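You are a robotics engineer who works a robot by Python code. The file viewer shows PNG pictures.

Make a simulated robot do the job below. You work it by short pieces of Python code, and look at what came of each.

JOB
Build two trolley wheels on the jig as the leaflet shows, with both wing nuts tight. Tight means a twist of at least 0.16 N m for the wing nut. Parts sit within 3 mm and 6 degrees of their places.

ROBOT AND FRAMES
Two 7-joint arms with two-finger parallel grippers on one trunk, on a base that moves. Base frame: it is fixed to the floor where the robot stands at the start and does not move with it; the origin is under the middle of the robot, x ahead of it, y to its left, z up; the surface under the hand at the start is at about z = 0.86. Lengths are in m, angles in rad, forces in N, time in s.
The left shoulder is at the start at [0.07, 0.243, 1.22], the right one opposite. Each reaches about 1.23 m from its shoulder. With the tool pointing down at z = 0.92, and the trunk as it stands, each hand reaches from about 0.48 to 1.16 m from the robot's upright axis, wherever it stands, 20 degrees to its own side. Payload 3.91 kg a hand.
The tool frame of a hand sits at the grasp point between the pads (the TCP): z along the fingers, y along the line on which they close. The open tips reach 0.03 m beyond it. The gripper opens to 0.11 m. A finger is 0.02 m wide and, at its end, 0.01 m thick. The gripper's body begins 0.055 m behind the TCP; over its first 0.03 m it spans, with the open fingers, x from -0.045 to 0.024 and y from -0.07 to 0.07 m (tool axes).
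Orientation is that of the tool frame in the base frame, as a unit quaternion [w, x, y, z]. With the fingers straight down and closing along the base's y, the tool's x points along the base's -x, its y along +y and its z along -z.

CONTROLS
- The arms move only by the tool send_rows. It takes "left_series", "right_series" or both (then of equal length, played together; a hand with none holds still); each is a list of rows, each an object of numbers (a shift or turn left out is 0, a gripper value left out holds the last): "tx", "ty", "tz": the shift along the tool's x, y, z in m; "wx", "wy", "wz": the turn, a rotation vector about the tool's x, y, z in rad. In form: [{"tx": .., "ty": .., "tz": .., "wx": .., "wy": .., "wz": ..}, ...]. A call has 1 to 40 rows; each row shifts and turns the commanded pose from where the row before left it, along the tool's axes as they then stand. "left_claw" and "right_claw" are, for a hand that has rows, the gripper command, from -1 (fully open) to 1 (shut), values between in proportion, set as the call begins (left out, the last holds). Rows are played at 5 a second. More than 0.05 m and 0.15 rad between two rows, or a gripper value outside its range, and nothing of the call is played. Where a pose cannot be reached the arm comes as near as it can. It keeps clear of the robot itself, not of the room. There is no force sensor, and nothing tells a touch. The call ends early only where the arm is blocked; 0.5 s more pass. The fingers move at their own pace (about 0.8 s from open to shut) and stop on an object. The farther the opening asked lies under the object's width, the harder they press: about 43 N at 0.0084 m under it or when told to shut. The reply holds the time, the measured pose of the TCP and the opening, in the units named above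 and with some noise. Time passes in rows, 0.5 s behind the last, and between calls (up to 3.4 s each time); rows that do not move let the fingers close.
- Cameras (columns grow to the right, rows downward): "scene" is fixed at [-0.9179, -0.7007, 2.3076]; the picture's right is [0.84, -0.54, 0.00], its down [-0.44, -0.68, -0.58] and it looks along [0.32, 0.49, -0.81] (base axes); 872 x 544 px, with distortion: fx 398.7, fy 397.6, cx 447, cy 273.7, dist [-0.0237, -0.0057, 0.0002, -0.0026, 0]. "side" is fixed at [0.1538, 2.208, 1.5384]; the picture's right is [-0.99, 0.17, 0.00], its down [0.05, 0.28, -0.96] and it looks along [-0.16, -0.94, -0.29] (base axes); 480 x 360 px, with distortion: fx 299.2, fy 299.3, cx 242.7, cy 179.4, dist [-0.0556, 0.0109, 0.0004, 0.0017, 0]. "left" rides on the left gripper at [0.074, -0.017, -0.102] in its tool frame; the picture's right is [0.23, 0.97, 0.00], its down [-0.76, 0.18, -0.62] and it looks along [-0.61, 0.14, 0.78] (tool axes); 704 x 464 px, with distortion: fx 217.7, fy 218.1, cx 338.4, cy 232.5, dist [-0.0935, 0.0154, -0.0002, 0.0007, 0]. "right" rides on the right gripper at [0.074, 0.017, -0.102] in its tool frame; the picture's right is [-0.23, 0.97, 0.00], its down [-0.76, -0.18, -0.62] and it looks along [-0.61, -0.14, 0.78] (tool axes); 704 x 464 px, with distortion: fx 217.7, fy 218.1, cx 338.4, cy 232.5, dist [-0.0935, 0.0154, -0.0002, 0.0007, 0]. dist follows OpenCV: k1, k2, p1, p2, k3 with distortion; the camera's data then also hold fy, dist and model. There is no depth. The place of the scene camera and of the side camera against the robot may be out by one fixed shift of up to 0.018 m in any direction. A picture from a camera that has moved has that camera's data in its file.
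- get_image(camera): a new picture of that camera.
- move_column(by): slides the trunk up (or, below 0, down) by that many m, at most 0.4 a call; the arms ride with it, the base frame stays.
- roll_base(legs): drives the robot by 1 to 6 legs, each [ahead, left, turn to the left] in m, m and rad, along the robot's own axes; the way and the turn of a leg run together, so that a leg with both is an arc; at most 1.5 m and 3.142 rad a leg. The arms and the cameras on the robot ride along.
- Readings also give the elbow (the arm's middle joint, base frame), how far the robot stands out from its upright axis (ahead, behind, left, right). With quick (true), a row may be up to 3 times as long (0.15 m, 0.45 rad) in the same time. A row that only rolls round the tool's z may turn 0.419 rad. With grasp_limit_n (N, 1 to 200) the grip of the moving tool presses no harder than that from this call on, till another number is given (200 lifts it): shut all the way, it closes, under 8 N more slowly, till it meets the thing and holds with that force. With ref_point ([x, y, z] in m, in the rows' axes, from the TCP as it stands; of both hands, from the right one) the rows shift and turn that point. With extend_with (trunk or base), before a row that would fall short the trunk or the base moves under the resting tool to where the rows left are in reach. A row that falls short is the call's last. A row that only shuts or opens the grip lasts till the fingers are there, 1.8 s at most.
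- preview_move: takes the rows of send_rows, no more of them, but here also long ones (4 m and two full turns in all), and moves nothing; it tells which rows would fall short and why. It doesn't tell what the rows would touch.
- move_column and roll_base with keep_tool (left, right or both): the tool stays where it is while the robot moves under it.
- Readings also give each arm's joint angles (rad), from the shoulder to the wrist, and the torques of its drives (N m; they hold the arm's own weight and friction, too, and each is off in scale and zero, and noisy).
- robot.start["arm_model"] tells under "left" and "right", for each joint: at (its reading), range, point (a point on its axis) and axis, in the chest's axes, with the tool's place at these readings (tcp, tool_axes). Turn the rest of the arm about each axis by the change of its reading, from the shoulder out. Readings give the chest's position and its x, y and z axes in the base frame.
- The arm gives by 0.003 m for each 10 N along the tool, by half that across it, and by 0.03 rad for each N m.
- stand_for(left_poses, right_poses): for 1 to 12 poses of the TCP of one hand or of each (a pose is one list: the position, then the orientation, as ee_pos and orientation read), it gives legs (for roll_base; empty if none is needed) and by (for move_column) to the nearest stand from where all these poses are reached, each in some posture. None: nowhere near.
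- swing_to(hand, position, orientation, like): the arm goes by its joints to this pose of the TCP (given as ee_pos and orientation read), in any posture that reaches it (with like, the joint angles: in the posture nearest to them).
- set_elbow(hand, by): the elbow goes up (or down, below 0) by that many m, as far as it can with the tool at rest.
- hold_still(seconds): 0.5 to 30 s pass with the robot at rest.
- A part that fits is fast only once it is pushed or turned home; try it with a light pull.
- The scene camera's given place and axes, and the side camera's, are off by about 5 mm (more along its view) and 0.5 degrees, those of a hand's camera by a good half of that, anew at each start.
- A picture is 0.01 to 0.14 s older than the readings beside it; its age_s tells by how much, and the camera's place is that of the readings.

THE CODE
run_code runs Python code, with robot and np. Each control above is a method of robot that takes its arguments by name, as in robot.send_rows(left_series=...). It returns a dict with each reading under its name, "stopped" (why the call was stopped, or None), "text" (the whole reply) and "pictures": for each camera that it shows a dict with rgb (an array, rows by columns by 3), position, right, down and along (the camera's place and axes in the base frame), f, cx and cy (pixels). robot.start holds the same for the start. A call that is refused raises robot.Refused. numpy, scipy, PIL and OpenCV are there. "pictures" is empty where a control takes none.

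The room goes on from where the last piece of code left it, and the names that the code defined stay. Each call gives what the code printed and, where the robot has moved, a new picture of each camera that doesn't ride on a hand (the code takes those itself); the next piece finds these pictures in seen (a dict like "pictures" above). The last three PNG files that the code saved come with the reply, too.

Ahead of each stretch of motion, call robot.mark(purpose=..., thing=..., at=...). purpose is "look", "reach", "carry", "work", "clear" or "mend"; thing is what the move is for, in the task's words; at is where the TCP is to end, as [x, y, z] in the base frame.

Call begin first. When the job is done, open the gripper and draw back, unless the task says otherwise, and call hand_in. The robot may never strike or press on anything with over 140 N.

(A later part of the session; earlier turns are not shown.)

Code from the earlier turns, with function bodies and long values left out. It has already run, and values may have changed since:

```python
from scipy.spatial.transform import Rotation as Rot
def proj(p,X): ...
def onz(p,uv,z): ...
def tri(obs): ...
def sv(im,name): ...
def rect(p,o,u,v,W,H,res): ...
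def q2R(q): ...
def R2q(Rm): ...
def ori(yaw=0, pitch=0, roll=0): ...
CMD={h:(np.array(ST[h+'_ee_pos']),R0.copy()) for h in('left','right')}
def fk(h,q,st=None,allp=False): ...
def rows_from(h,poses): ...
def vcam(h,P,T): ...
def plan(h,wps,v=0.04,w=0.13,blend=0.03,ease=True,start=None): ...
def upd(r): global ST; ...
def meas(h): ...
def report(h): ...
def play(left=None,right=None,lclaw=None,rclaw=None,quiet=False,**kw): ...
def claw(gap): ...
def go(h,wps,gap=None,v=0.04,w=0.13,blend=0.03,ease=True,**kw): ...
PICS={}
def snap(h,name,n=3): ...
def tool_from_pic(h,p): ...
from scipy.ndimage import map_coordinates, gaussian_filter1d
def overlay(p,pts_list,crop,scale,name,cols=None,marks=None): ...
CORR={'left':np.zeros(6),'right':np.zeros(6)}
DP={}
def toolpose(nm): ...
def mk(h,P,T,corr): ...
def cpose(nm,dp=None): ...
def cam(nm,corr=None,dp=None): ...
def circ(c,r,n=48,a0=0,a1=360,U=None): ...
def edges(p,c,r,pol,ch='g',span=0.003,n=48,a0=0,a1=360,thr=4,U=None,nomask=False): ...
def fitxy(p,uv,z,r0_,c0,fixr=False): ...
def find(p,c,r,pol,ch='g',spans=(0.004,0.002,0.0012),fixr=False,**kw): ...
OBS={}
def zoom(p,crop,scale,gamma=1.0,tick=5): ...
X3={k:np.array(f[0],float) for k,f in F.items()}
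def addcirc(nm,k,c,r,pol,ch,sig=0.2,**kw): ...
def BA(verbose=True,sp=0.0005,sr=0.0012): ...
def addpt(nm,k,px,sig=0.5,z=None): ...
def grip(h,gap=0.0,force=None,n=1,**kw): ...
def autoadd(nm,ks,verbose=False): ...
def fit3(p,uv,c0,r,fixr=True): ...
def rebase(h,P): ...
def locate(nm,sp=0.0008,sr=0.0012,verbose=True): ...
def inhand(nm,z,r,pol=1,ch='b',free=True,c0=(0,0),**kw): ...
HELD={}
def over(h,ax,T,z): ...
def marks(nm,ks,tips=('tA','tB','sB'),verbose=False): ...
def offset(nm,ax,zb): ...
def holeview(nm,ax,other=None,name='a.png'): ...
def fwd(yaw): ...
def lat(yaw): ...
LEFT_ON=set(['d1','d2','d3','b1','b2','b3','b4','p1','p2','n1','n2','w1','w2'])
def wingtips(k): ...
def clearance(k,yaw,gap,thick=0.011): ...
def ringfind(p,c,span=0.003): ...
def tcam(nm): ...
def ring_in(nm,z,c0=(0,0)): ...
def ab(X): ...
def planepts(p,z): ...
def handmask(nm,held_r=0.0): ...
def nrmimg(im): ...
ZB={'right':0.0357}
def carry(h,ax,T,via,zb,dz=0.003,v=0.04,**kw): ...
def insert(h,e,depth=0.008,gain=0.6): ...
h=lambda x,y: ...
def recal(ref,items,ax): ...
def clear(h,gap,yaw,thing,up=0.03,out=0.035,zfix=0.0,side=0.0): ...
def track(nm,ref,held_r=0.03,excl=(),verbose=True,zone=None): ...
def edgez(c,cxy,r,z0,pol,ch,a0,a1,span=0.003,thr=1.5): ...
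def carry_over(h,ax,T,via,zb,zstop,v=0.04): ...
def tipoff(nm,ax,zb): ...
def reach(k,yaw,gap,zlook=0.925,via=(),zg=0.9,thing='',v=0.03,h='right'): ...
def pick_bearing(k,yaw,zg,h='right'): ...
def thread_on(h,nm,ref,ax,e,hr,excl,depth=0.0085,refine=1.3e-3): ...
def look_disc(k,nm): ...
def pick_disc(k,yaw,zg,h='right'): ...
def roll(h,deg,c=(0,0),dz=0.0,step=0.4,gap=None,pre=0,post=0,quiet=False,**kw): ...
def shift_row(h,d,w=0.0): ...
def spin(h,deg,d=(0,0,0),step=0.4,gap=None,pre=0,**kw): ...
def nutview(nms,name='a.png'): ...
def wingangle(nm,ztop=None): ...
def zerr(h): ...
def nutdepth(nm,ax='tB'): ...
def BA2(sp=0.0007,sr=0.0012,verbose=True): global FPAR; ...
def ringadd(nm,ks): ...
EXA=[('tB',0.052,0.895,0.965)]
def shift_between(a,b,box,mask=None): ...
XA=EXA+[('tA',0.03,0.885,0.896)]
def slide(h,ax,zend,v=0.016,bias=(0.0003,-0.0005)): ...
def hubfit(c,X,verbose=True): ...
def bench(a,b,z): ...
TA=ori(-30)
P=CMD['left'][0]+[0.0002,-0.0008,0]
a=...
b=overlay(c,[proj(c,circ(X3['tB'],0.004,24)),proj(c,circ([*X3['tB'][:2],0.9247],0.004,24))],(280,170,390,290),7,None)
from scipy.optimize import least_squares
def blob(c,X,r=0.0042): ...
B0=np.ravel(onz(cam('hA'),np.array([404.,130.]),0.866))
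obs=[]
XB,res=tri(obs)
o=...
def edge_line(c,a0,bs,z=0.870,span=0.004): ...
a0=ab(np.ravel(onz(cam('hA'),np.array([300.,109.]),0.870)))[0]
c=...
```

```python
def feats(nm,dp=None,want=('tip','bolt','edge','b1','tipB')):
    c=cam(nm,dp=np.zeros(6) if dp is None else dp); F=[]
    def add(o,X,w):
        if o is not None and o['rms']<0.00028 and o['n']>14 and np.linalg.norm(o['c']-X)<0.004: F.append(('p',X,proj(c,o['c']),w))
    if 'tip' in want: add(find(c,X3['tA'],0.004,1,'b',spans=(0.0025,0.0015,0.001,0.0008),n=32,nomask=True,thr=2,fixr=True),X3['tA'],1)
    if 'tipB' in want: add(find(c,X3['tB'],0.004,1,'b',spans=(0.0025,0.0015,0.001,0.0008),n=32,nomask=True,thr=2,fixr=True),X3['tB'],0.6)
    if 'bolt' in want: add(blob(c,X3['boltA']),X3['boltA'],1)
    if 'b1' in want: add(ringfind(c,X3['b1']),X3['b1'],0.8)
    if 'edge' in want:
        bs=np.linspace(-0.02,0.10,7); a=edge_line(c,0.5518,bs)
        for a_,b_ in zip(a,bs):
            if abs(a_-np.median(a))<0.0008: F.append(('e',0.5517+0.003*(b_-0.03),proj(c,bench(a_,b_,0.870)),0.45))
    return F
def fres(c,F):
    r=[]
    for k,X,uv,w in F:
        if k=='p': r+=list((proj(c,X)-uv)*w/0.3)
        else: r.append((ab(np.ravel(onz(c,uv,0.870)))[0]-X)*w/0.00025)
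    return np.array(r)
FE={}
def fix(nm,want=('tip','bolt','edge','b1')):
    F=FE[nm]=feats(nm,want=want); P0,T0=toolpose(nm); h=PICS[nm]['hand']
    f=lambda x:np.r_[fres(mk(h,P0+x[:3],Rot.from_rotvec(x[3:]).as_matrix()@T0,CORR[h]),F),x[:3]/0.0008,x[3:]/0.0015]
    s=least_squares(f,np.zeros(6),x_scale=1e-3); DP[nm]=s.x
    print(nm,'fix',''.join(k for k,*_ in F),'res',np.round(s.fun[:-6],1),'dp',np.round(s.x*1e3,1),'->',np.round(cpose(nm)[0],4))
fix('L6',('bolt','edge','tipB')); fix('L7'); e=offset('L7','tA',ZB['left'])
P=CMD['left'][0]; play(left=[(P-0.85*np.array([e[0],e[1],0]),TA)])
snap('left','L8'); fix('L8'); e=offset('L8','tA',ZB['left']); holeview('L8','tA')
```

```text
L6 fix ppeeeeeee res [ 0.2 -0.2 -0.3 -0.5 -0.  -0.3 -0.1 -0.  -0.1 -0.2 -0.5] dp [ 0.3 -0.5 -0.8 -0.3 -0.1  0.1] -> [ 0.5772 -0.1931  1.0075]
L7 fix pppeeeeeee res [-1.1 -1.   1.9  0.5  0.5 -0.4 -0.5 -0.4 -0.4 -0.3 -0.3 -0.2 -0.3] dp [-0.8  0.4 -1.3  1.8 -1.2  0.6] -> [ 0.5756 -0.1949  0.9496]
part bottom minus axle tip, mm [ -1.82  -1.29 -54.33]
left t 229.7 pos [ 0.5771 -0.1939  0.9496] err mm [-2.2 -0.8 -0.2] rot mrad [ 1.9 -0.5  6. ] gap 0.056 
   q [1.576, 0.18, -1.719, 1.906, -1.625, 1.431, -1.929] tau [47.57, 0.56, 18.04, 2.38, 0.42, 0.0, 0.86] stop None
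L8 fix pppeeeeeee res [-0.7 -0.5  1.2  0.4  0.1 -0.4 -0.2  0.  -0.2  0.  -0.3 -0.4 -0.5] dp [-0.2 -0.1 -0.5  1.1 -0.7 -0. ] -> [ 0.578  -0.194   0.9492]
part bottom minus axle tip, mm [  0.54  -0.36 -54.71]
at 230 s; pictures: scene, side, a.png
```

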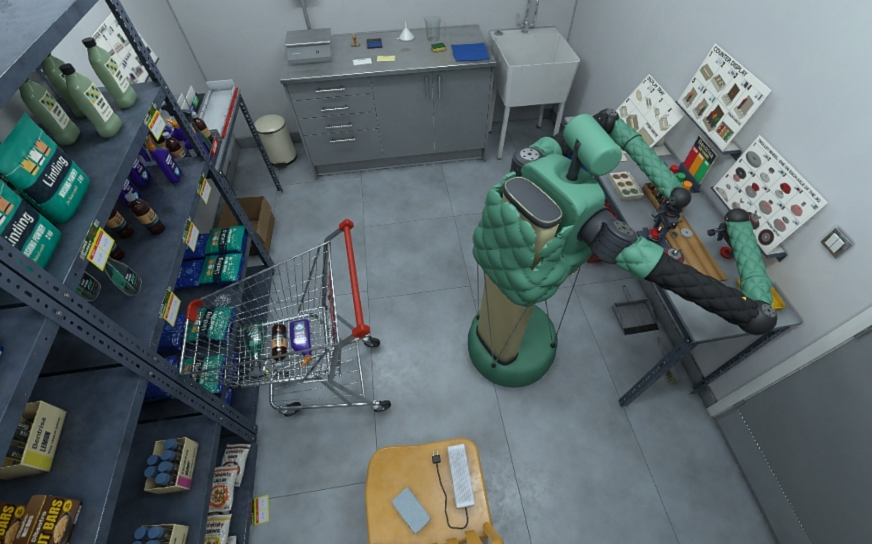

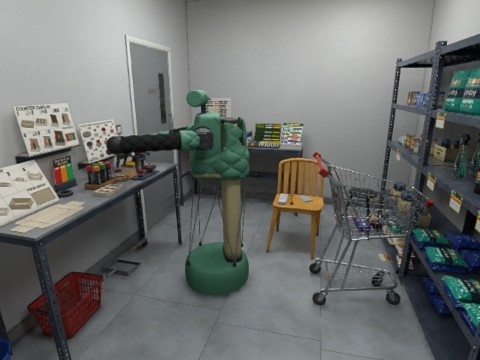

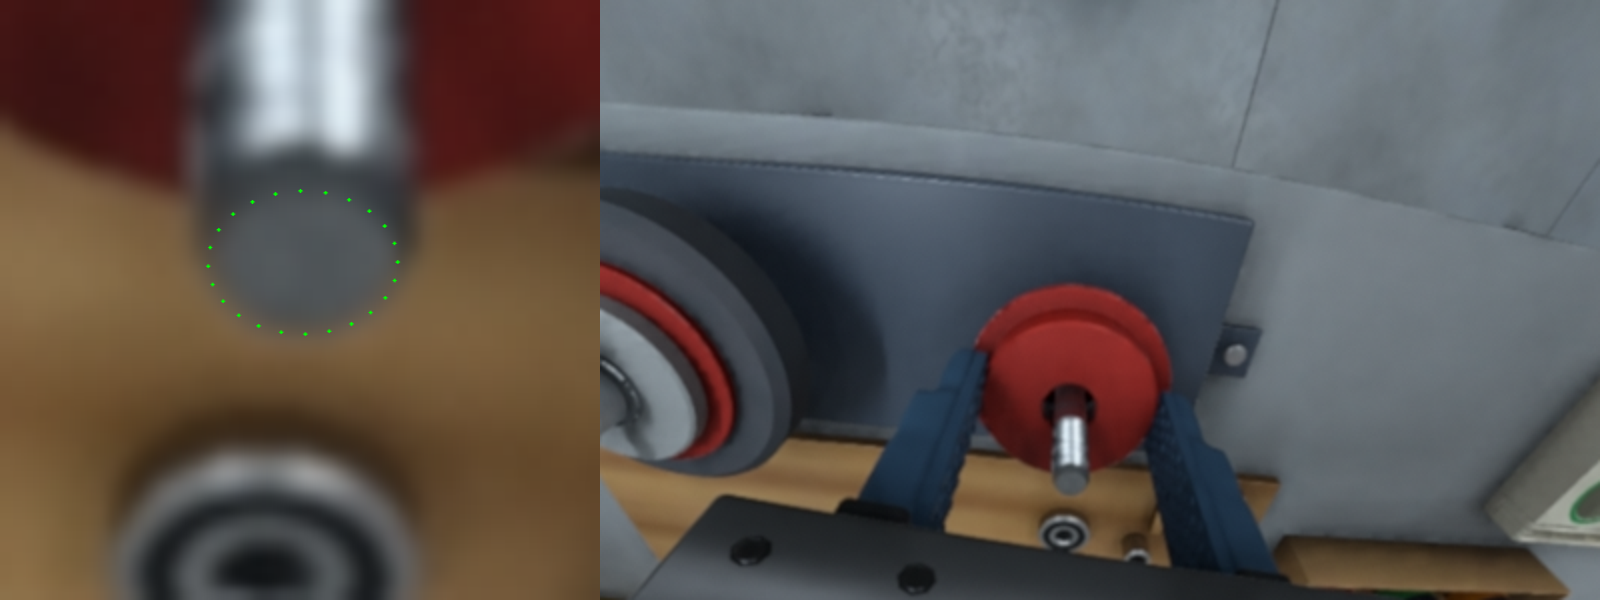

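```python
P=CMD['left'][0]+[-0.0003,0.0002,0]
go('left',[((P[0],P[1],0.9428),TA)],v=0.004)
snap('left','L9'); fix('L9'); e=offset('L9','tA',ZB['left']); oh,od=hubfit(tcam('L9'),HELD['left'])
assert cpose('L9')[0][2]<0.9448 and abs(od['c'][0]+0.0005)<0.0006
go('left',[((P[0],P[1],0.9358),TA)],v=0.004)
snap('left','L10'); fix('L10'); e=offset('L10','tA',ZB['left']); oh,od=hubfit(tcam('L10'),HELD['left']); print('hub top',cpose('L10')[0][2]-HELD['left'][2]); holeview('L10','tA')
```

```text
left t 230.8 pos [ 0.5789 -0.1935  0.9426] err mm [-0.1 -0.6 -0.2] rot mrad [2.4 1.4 6. ] gap 0.056 
   q [1.569, 0.182, -1.724, 1.902, -1.63, 1.426, -1.934] tau [47.91, 2.19, 17.6, 0.8, 0.12, 0.07, 0.88] stop None
L9 fix ppeeeeeee res [ 0.2  0.2 -0.1 -0.8  0.1 -0.1 -0.1  0.  -0.1 -0.2 -0.1] dp [ 0.1  0.2 -0.5  0.3  0.3 -0.2] -> [ 0.5792 -0.1932  0.9431]
part bottom minus axle tip, mm [  1.58   0.37 -60.84]
hole [-1.82  0.08 26.3 ] 8.68 0.07 24 | drum [ 0.07 -0.11 26.3 ] 27.93 0.39 45
left t 231.6 pos [ 0.5787 -0.1933  0.9383] err mm [-0.3 -0.4  2.5] rot mrad [ 3.9 -1.   6. ] gap 0.0559 
   q [1.587, 0.178, -1.735, 1.902, -1.616, 1.414, -1.932] tau [44.83, 0.15, 15.25, -0.42, -0.25, -0.34, 0.92] stop None
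L10 fix ppeeeeeee res [ 0.3  0.  -0.6 -0.4  0.  -0.1  0.   0.3 -0.3 -0.1 -0.2] dp [-0.2 -0.1 -0.1  0.1  0.2 -0.4] -> [ 0.5784 -0.1932  0.939 ]
part bottom minus axle tip, mm [  0.84   0.47 -64.91]
hole [-1.22  0.08 26.3 ] 8.77 0.17 28 | drum [-0.44 -0.16 26.3 ] 28.58 0.15 50
hub top 0.9126960968460928
at 232 s; pictures: scene, side, a.png
```

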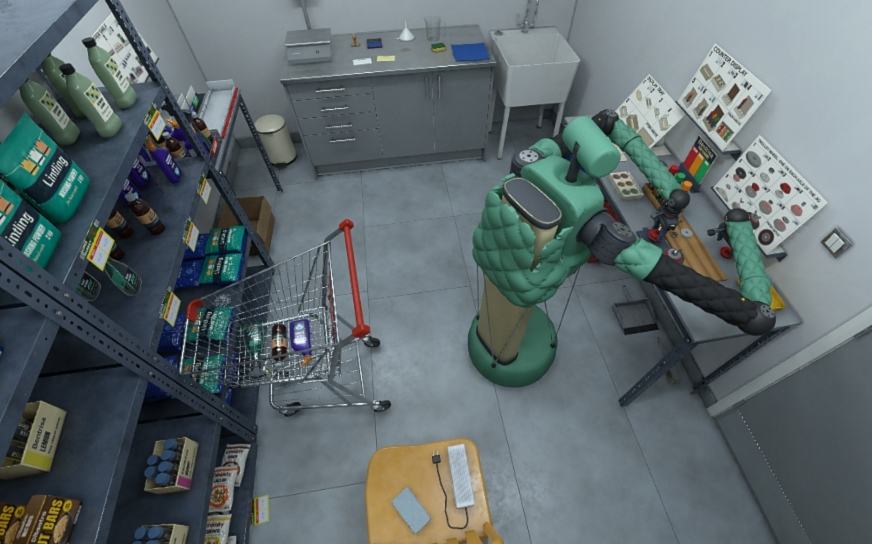

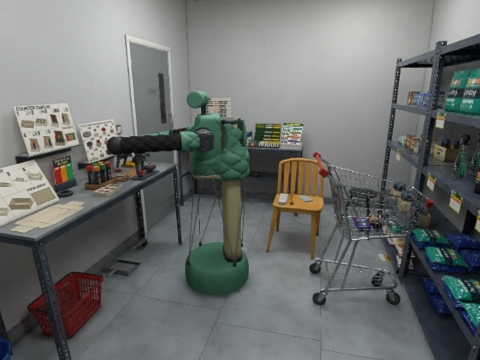

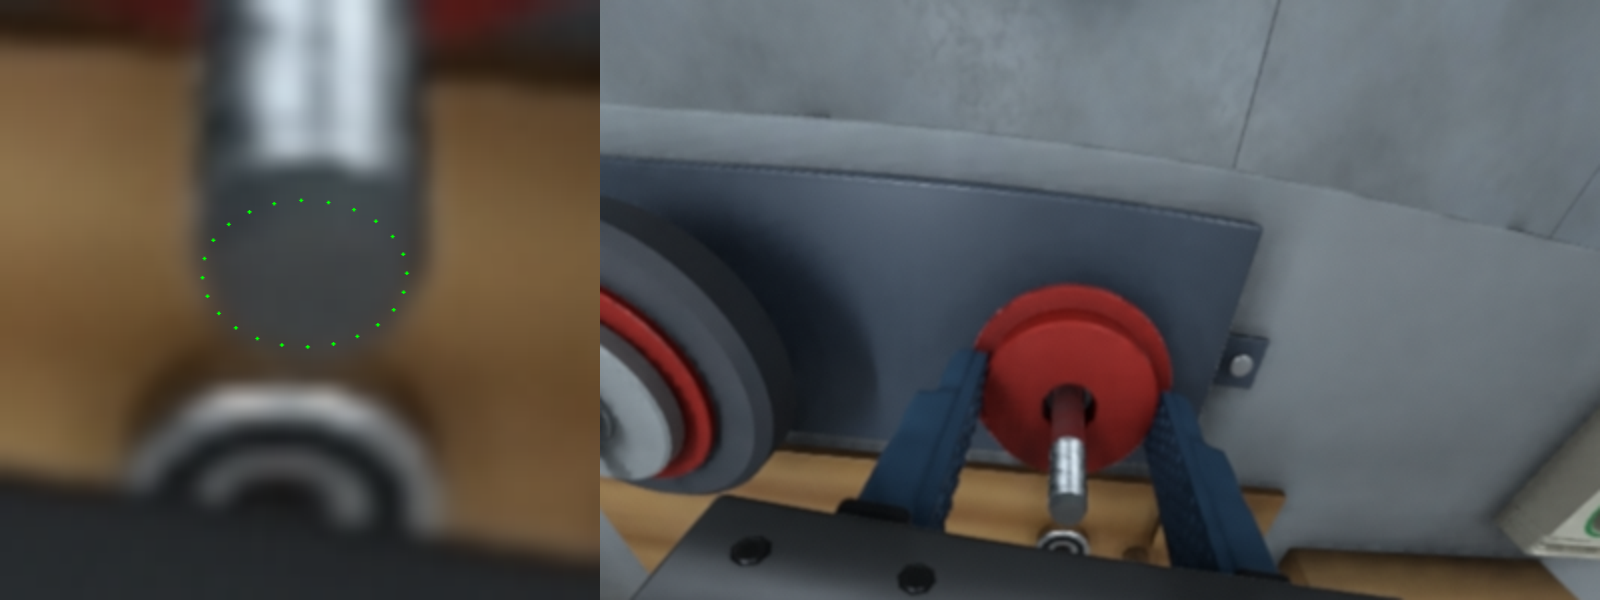

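```python
clear('left',0.076,-30,'lower hub half of the second wheel',up=0.03,out=0.04,zfix=0.003)
snap('left','L11')
reach('p2',-30,0.027,thing='spacer of the second wheel',zg=0.906,h='left',zlook=0.928)
snap('left','p2a'); c=cam('p2a'); print(toolpose('p2a')[0])
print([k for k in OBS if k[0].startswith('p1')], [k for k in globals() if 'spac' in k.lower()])
a=overlay(c,[proj(c,circ(X3['p2'],0.007,24))],(300,140,390,230),7,None); b=zoom(PICS['p1a'],(290,140,380,230),7,tick=0); d=zoom(PICS['p1d'],(290,140,380,230),7,tick=0)
sv(np.hstack([a,b,d]),'a.png'); sv(np.hstack([PICS['L11']['rgb'],PICS['p2a']['rgb']]),'b.png')
```

```text
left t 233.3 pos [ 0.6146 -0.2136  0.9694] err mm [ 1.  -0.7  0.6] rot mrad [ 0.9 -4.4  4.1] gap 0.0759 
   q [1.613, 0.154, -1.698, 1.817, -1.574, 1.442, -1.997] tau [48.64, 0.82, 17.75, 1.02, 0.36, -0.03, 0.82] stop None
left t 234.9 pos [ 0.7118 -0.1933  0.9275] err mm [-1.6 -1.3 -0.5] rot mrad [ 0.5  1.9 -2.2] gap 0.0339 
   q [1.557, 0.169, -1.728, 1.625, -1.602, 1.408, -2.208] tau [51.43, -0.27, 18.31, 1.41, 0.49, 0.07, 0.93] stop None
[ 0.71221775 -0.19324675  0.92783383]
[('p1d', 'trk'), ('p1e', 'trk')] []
at 235 s; pictures: scene, side, a.png, b.png
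```

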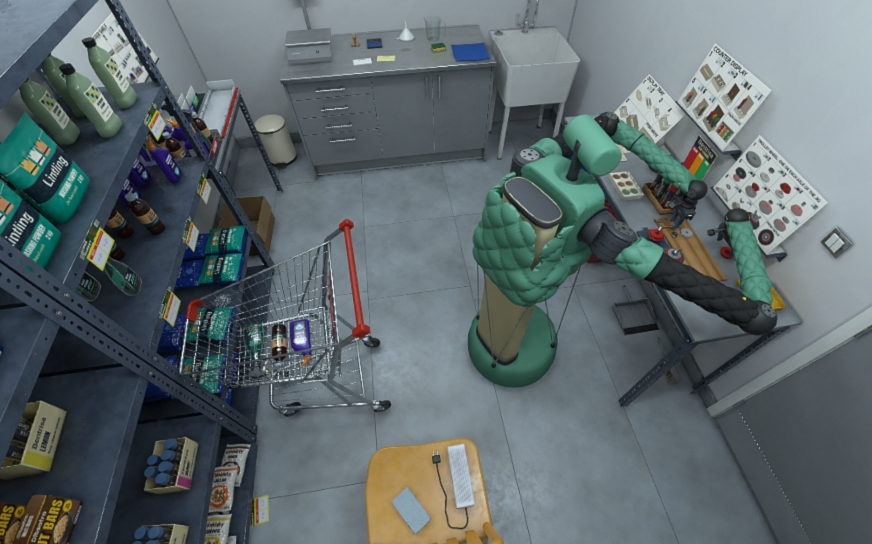

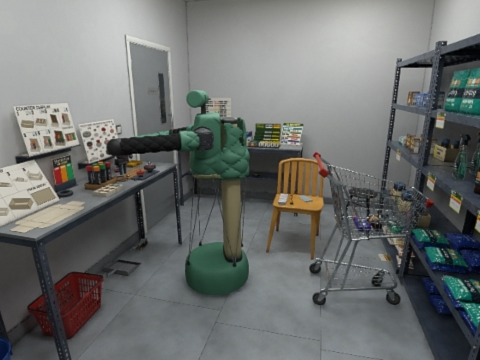

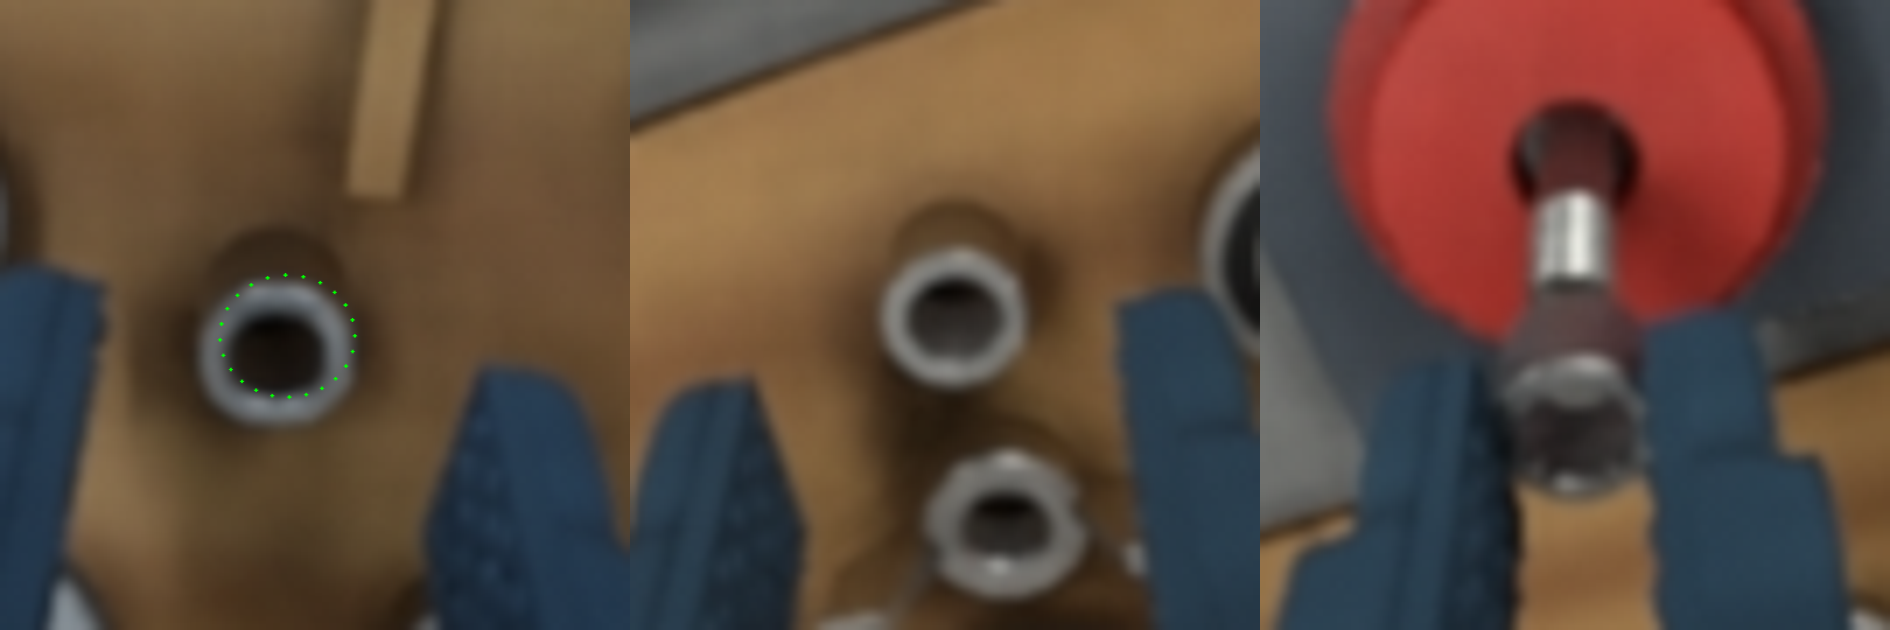

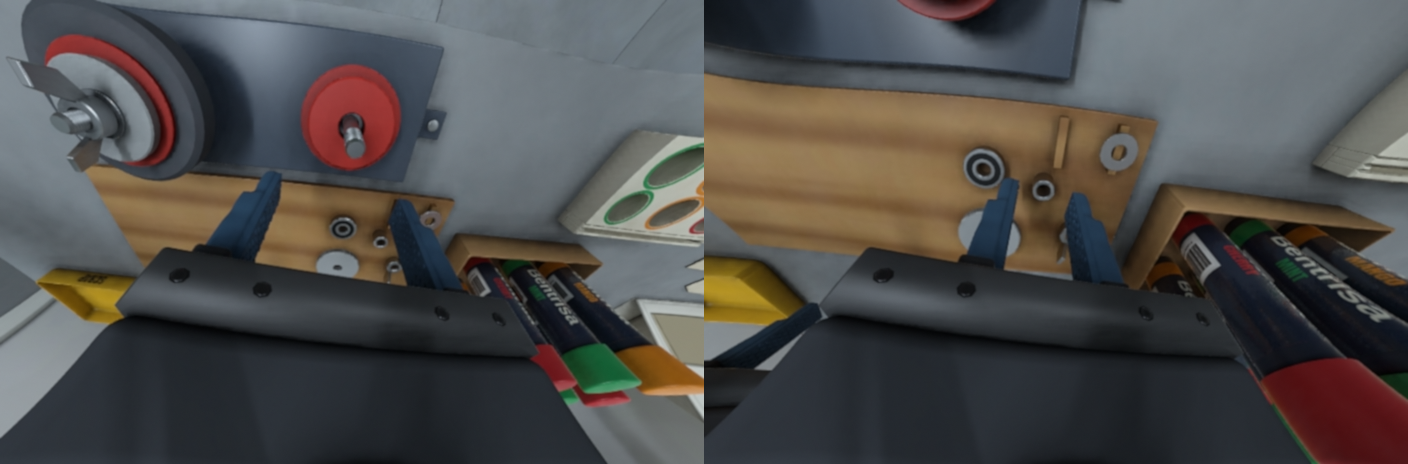

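```python
def spacerfit(c,X,v=True):
    oo=find(c,X,0.008,1,'b',spans=(0.003,0.0018,0.0012),n=40,thr=3); oi=find(c,oo['c'],0.0054,-1,'b',spans=(0.0015,0.0012,0.001),n=32,thr=3)
    if v: print('outer',np.round(oo['c']*1e3,2),round(oo['r']*1e3,2),round(oo['rms']*1e3,2),oo['n'],'| hole',np.round(oi['c']*1e3,2),round(oi['r']*1e3,2),round(oi['rms']*1e3,2),oi['n'])
    return oo,oi
fix('L11',('tip','bolt','edge','b1','tipB')); spacerfit(cam('L11'),X3['p2'])
oo,oi=spacerfit(cam('p2a'),X3['p2']); o=ringfind(cam('p2a'),X3['b1']); print('b1',np.round((o['c']-X3['b1'])*1e3,2)); spacerfit(cam('p1a'),X3['p1']); print(X3['p1'],X3['p2'])
X3['p2'][:2]=(oo['c'][:2]+oi['c'][:2])/2
go('left',[((X3['p2'][0]+0.0006,X3['p2'][1]+0.0008,0.9062),TA)],v=0.009,gap=0.027)
snap('left','p2b'); P=toolpose('p2b')[0]; print(P); oo,oi=spacerfit(tcam('p2b'),[0,0,P[2]-0.880])
overlay(tcam('p2b'),[oo['uv'],oi['uv']],(280,140,400,240),8,'a.png');
```

```text
L11 fix pppeeeeeee res [-0.8  0.5  0.6  0.5  1.4 -1.1  0.2  0.2  0.3  0.3  0.6  0.6  0.3] dp [-0.9  0.7  0.6  1.9  1.1  0.6] -> [ 0.613  -0.2126  0.9711]
outer [ 714.72 -193.09  880.04] 8.48 0.17 30 | hole [ 714.94 -192.99  880.04] 4.58 0.15 24
outer [ 715.   -193.59  880.04] 8.22 0.21 40 | hole [ 715.04 -193.68  880.04] 5.1 0.16 32
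b1 [ 1.09 -1.19  0.  ]
outer [ 616.75 -349.24  880.03] 8.12 0.11 36 | hole [ 616.78 -349.27  880.03] 5.14 0.14 31
[ 0.61650982 -0.34893779  0.88003205] [ 0.71335621 -0.19199918  0.88004475]
left t 236.2 pos [ 0.7143 -0.1921  0.906 ] err mm [-1.3  0.7 -0.2] rot mrad [ 0.5  1.9 -2.2] gap 0.0276 
   q [1.536, 0.164, -1.742, 1.609, -1.621, 1.391, -2.215] tau [52.35, -0.09, 18.03, 2.33, 0.41, -0.05, 0.89] stop None
[ 0.71510065 -0.1921935   0.90716007]
outer [-0.08 -0.82 27.16] 8.33 0.1 33 | hole [-0.3  -0.7  27.16] 5.16 0.17 30
at 236 s; pictures: scene, side, a.png
```

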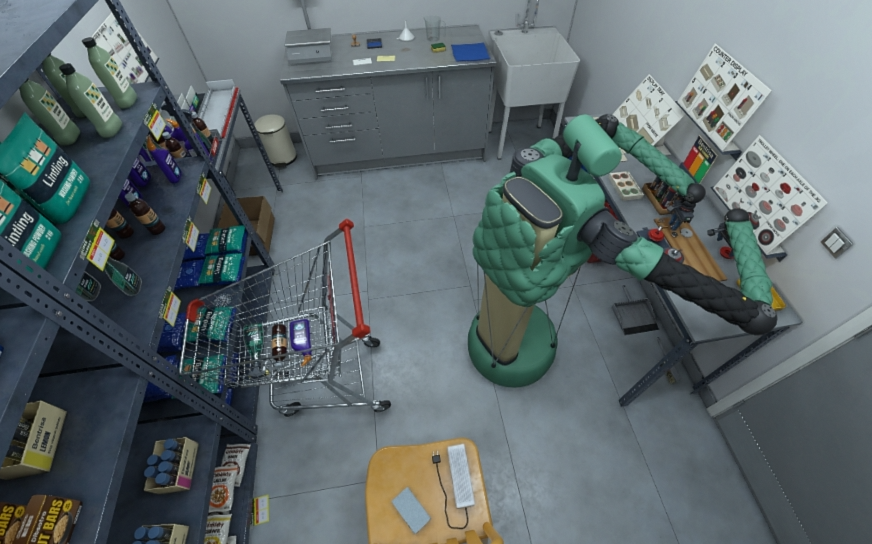

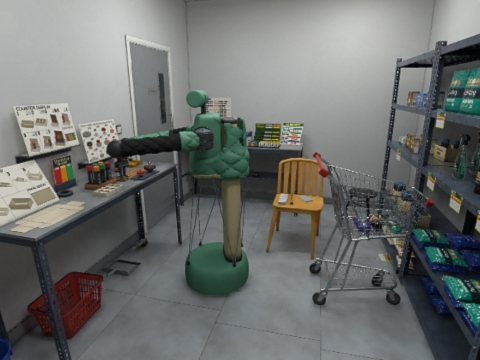

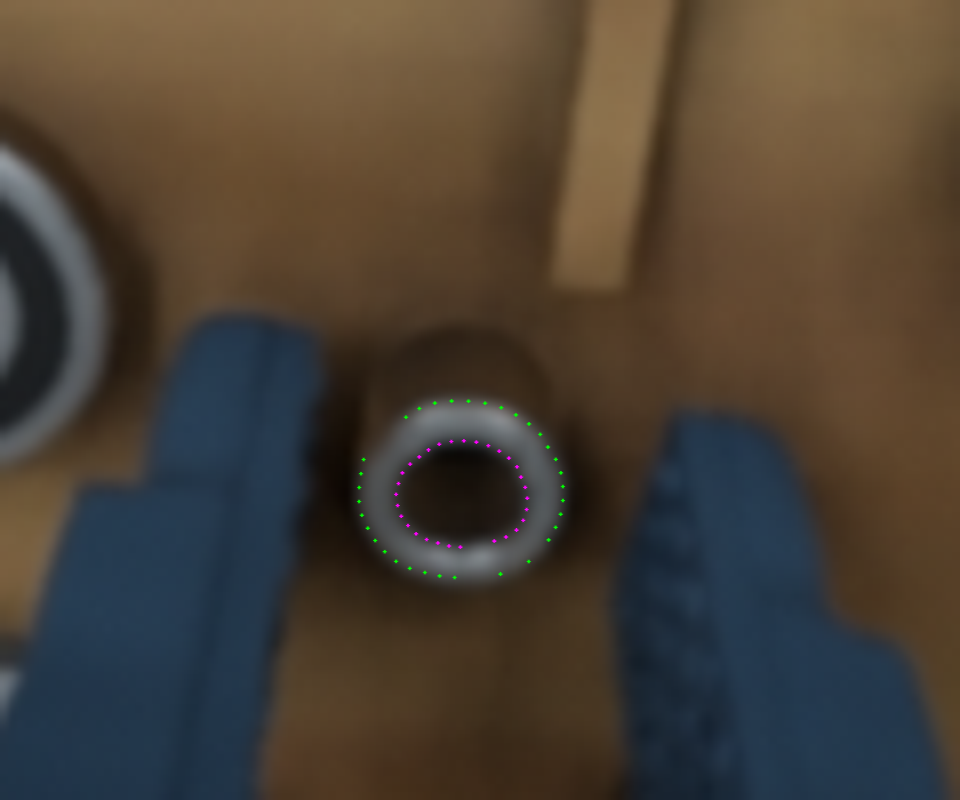

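```python
grip('left',0,15)
snap('left','p2c'); z=(P[2]+toolpose('p2c')[0][2])/2-0.880; oo,oi=spacerfit(tcam('p2c'),[0,0,z]); LEFT_ON.discard('p2')
for nm in('p2a','p2b','p2c'):
    c=cam(nm,dp=np.zeros(6)); o=ringfind(c,X3['b1']); F=[]
    if o and o['rms']<0.0002 and o['n']>25: F.append(('p',X3['b1'],proj(c,o['c']),0.8))
    o=find(c,X3['w2'],0.0125,1,'b',spans=(0.003,0.002,0.0012)); print(nm,'w2',np.round((o['c']-X3['w2'])*1e3,2),round(o['r']*1e3,2),round(o['rms']*1e3,2))
    if o['rms']<0.0003: F.append(('p',X3['w2'],proj(c,o['c']),0.5))
    FE[nm]=F
names=['L6','L7','L8','L9','L10','L11','p2a','p2b','p2c']; C0=CORR['left'].copy()
uvh=proj(tcam('L5'),np.array([-0.00046,-0.00017,0.02615])); uvs=proj(tcam('p2c'),(oo['c']+oi['c'])/2)
def f(x):
    cr=C0+x[:6]; r=[x[:3]/0.0015,x[3:6]/0.005]
    for i,nm in enumerate(names):
        d=x[6+6*i:12+6*i]; P0,T0=toolpose(nm); r+=[fres(mk('left',P0+d[:3],Rot.from_rotvec(d[3:]).as_matrix()@T0,cr),FE[nm]),d[:3]/0.0006,d[3:]/0.0012]
    ct=mk('left',np.zeros(3),np.eye(3),cr); r.append([np.ravel(onz(ct,uvh,0.0262))[1]/0.0003,np.ravel(onz(ct,uvs,z))[1]/0.0003])
    return np.concatenate(r)
s=least_squares(f,np.zeros(6+6*len(names)),x_scale=1e-3); print('corr change',np.round(s.x[:6]*1e3,2),'cost',s.cost); print(np.round(s.x[6:].reshape(-1,6)*1e3,1)); NEWC=C0+s.x[:6]; SX=s.x
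overlay(tcam('p2c'),[oo['uv'],oi['uv']],(280,140,400,240),8,'a.png');
```

```text
left t 237.8 pos [ 0.7143 -0.1925  0.9065] err mm [-1.3  0.3  0.3] rot mrad [ 2.4  1.4 -2.2] gap 0.0157 
   q [1.536, 0.164, -1.742, 1.609, -1.621, 1.393, -2.215] tau [52.52, 0.36, 18.36, 2.06, 0.44, 0.04, 0.91] stop None
outer [ 0.41  0.33 27.37] 8.25 0.21 20 | hole [ 0.25  0.43 27.37] 5.11 0.12 28
p2a w2 [ 1.37 -1.09  0.  ] 12.91 0.11
p2b w2 [1.09 0.01 0.  ] 13.05 0.13
p2c w2 [0.82 0.12 0.  ] 12.99 0.11
corr change [ 0.12 -0.67  0.59 -4.42  1.83 -0.8 ] cost 15.813429029289987
[[ 0.5 -1.1 -0.1 -0.7 -0.2  0.1]
 [-0.4  0.3 -0.8  0.5 -0.6  0.1]
 [ 0.3 -0.2 -0.1 -0.  -0.3 -0.3]
 [ 0.4 -0.2 -0.   0.  -0.  -0.2]
 [ 0.1 -0.4  0.2 -0.1 -0.1 -0.3]
 [-0.5  0.6  0.7  0.7  1.   0. ]
 [-0.5  0.7 -0.   0.1  0.1  0.1]
 [-0.2  0.  -0.1 -0.1  0.   0.2]
 [ 0.  -0.1  0.1 -0.1  0.   0.3]]
at 238 s; pictures: scene, side, a.png
```

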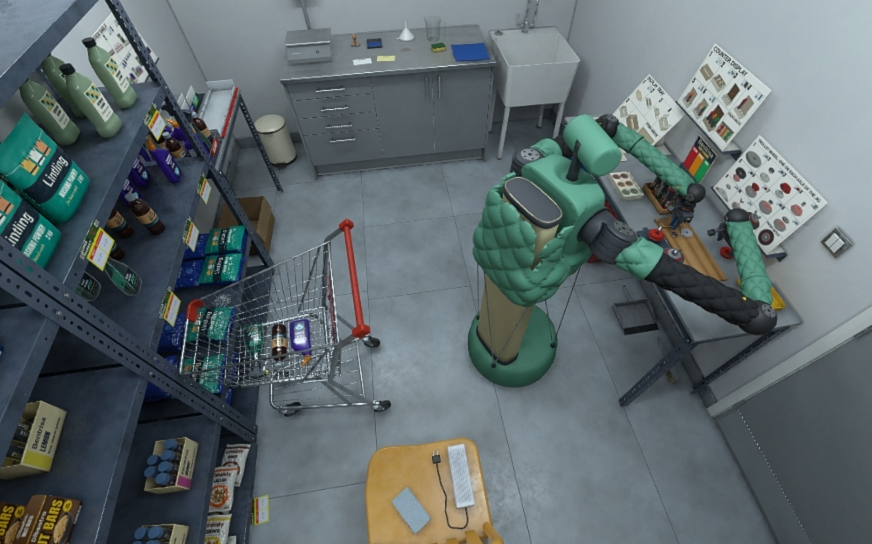

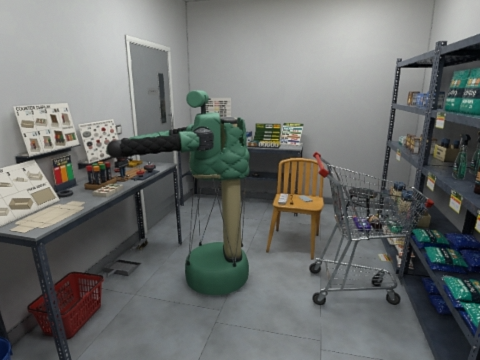

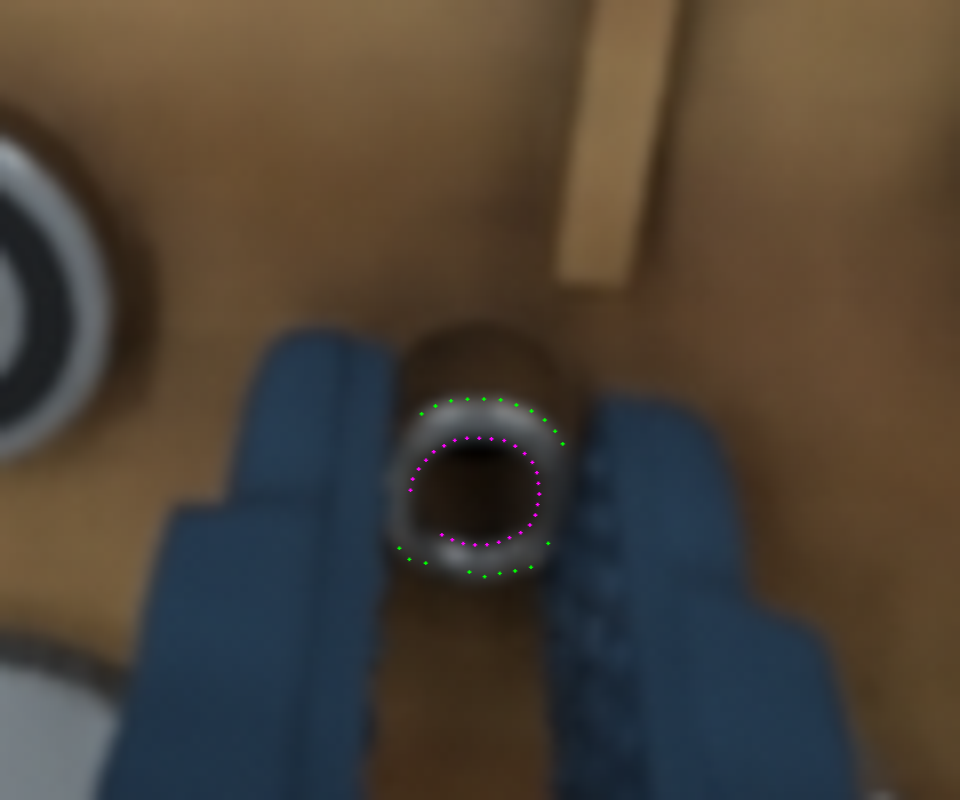

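```python
CORR['left']=NEWC
for i,nm in enumerate(names): DP[nm]=SX[6+6*i:12+6*i]
oo,oi=spacerfit(tcam('p2c'),[0,0,z]); HELD['left']=(oo['c']+oi['c'])/2; ZB['left']=z+0.0155
robot.mark(purpose='carry',thing='spacer of the second wheel',at=[0.578,-0.194,0.949])
P=CMD['left'][0]
carry('left','tA',TA,[(P+[0,0,0.04],TA),((0.645,-0.193,1.03),TA)],ZB['left'],v=0.035)
snap('left','p2d'); fix('p2d',('bolt','edge','tipB','b1')); e=offset('p2d','tA',ZB['left']); spacerfit(tcam('p2d'),HELD['left'])
track('p2d','L6',0.012,excl=EXA+[('tA',0.037,0.885,0.914)]); e2=offset('p2d','tA',ZB['left'])
oh,od=hubfit(cam('p2d'),[*X3['tA'][:2],0.9126])
holeview('p2d','tA')
```

```text
outer [ 1.12  0.2  27.37] 8.22 0.24 22 | hole [ 0.97  0.27 27.37] 5.09 0.12 28
left t 240.1 pos [ 0.5787 -0.1953  1.0081] err mm [-0.1 -0.8  0.6] rot mrad [ 2.4  1.4 -2.2] gap 0.0157 
   q [1.644, 0.183, -1.667, 1.913, -1.539, 1.47, -1.943] tau [46.87, 0.93, 17.77, 0.49, 0.4, 0.02, 0.79] stop None
p2d fix pppeeeeeee res [-0.4  0.2  0.1  0.4 -0.1 -0.4  0.  -0.1 -0.2 -0.1  0.3  0.1 -0.2] dp [ 0.3 -0.7  0.5 -0.3 -0.  -0.2] -> [ 0.5793 -0.196   1.0091]
part bottom minus axle tip, mm [ 0.53 -1.38  4.59]
outer [ 1.71  0.08 27.37] 7.62 0.1 19 | hole [ 1.2   0.12 27.37] 5.31 0.23 24
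p2d tracked 15 inl 11 med px 0.53 dp [ 0.2 -0.7  0.8  0.5 -0.2 -0.9] -> [ 0.5792 -0.196   1.0094]
part bottom minus axle tip, mm [ 0.43 -1.39  4.91]
hole [ 578.96 -193.57  912.6 ] 8.56 0.11 22 | drum [ 578.48 -193.82  912.6 ] 28.91 0.35 39
at 240 s; pictures: scene, side, a.png
```

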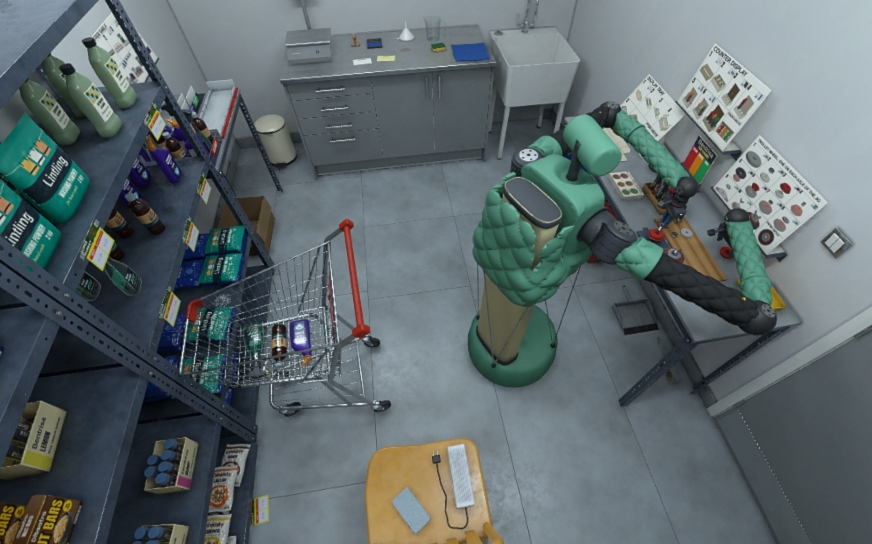

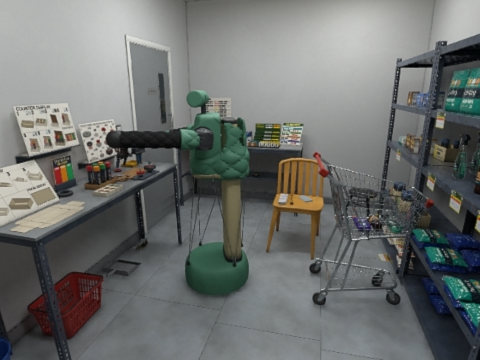

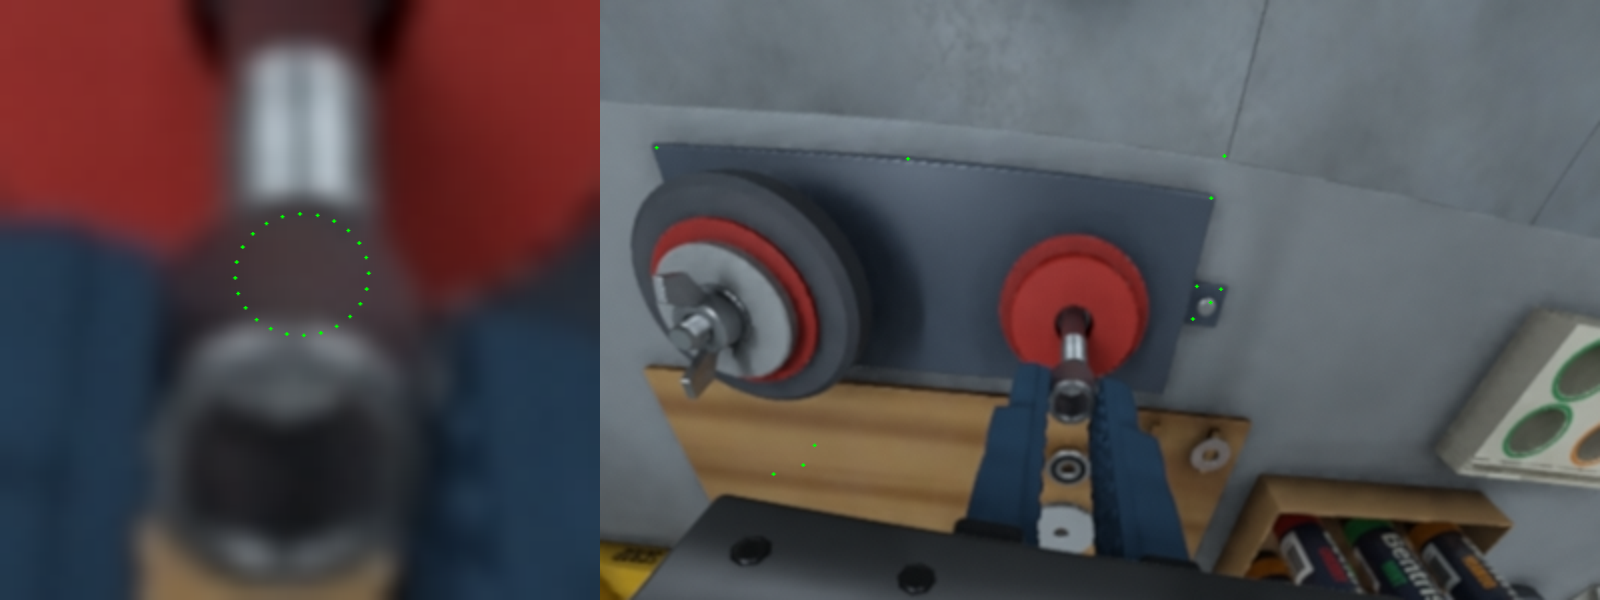

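```python
P=CMD['left'][0]; play(left=[(P-0.7*np.array([e[0],e[1],0])-[0,0,0.002],TA)],quiet=True)
snap('left','p2e'); fix('p2e',('bolt','edge','tipB','b1')); e=offset('p2e','tA',ZB['left'])
assert np.hypot(e[0],e[1])<0.0011
insert('left',e,0.0075,gain=0.5)
snap('left','p2f'); fix('p2f',('bolt','edge','tipB','b1')); e=offset('p2f','tA',ZB['left']); spacerfit(tcam('p2f'),HELD['left']); holeview('p2f','tA')
```

```text
p2e fix pppeeeeeee res [-0.3  0.7  0.3 -0.4  0.1 -0.4 -0.2 -0.2  0.2  0.1 -0.  -0.2 -0.5] dp [ 0.6 -0.1  0.6 -0.2  0.3  0.7] -> [ 0.5781 -0.1951  1.0065]
part bottom minus axle tip, mm [-0.67 -0.41  2.  ]
left t 241.6 pos [ 0.5792 -0.1951  0.9965] err mm [ 0.4 -1.8 -1.5] rot mrad [ 2.4  1.4 -2.2] gap 0.0157 
   q [1.632, 0.185, -1.677, 1.916, -1.555, 1.461, -1.941] tau [47.14, 1.3, 17.4, 1.08, 0.58, 0.09, 0.92] stop None
p2f fix pppeeeeeee res [-0.2  0.4  0.4 -0.3  0.2 -0.5 -0.   0.   0.3  0.1 -0.2 -0.1 -0.4] dp [-0.1  0.7  0.2  0.3  0.4  0.4] -> [ 0.5791 -0.1947  0.9976]
part bottom minus axle tip, mm [ 0.22 -0.02 -6.88]
outer [ 1.66  0.33 27.37] 7.69 0.1 19 | hole [ 1.    0.26 27.37] 5.19 0.11 27
at 242 s; pictures: scene, side, a.png
```

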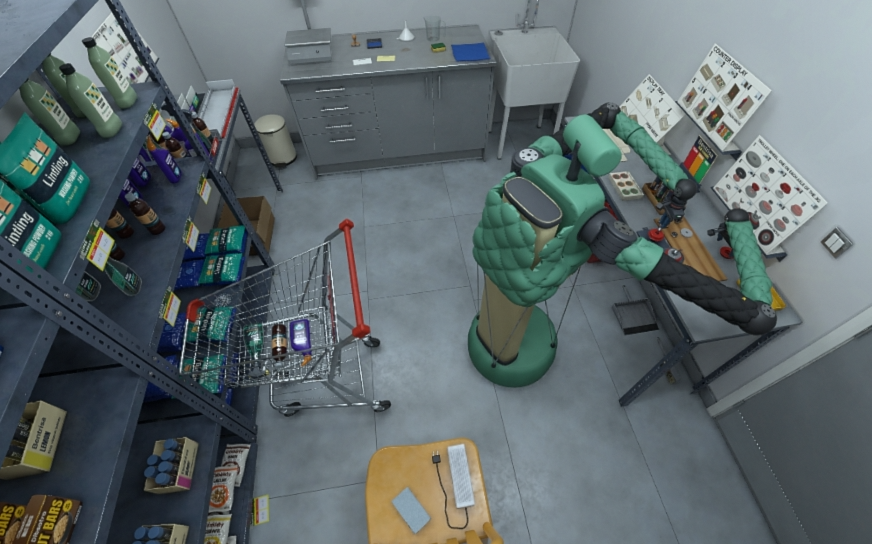

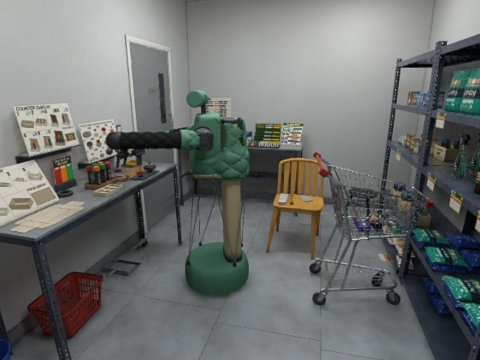

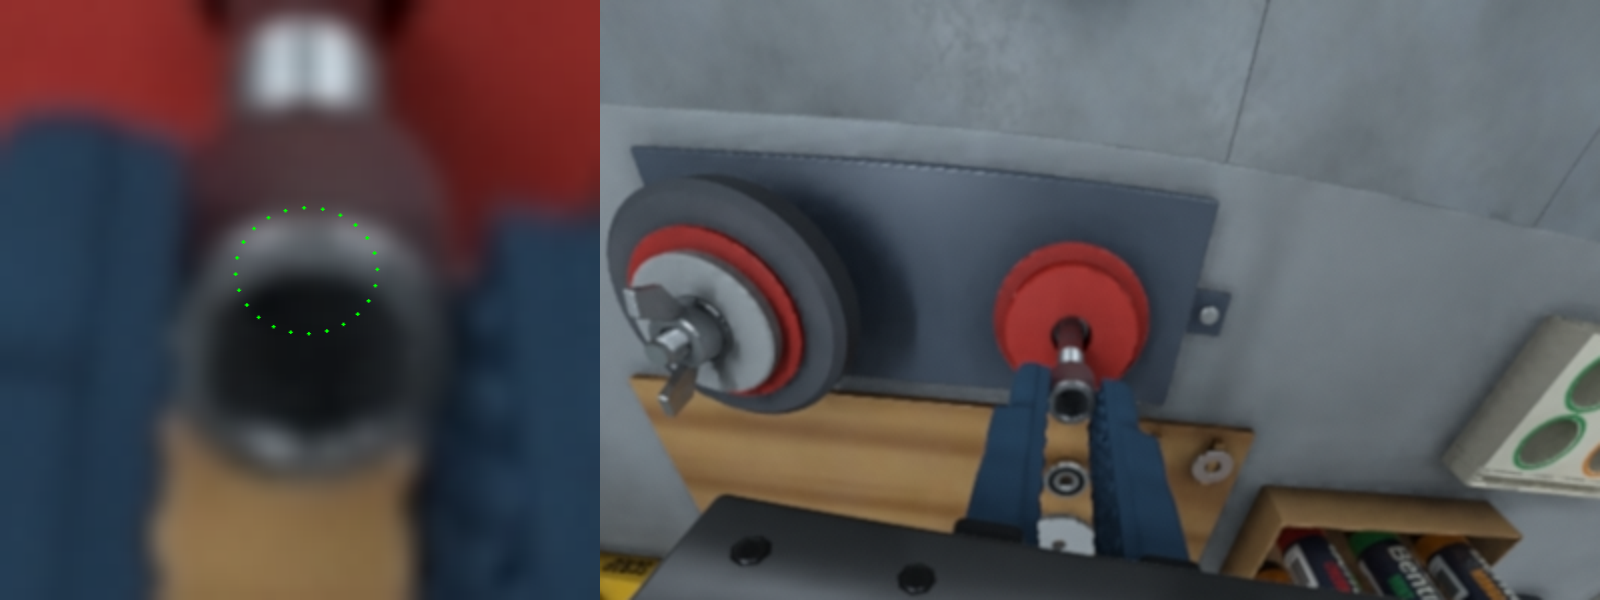

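```python
slide('left','tA',0.9478,v=0.014,bias=(0.0002,0.0007))
snap('left','p2g'); fix('p2g',('bolt','edge','tip')); e=offset('p2g','tA',ZB['left']); print('bottom',X3['tA'][2]+e[2]); 
sv(np.hstack([zoom(PICS['p2g'],(280,140,400,260),7,0.8,tick=0),zoom(PICS['p1f'],(275,140,395,260),7,0.8,tick=0)]),'a.png'); print(cpose('p1f')[0])
```

```text
left t 243.3 pos [ 0.5785 -0.1942  0.9471] err mm [-0.5 -0.4 -0.7] rot mrad [8.8 1.8 4.1] gap 0.0147 
   q [1.58, 0.176, -1.733, 1.901, -1.621, 1.419, -1.93] tau [46.7, -1.05, 17.85, 1.37, 0.08, -0.54, 0.86] stop None
p2g fix peeeeeee res [-0.1  0.2  0.2  0.1 -0.   0.2  0.1 -0.2 -0.3] dp [ 0.3 -0.4  0.1 -0.1 -0.1 -0.3] -> [ 0.5788 -0.1944  0.9477]
part bottom minus axle tip, mm [-1.000e-02  3.600e-01 -5.677e+01]
bottom 0.9048341445220098
[ 0.52197544 -0.32644096  0.94947736]
at 243 s; pictures: scene, side, a.png
```

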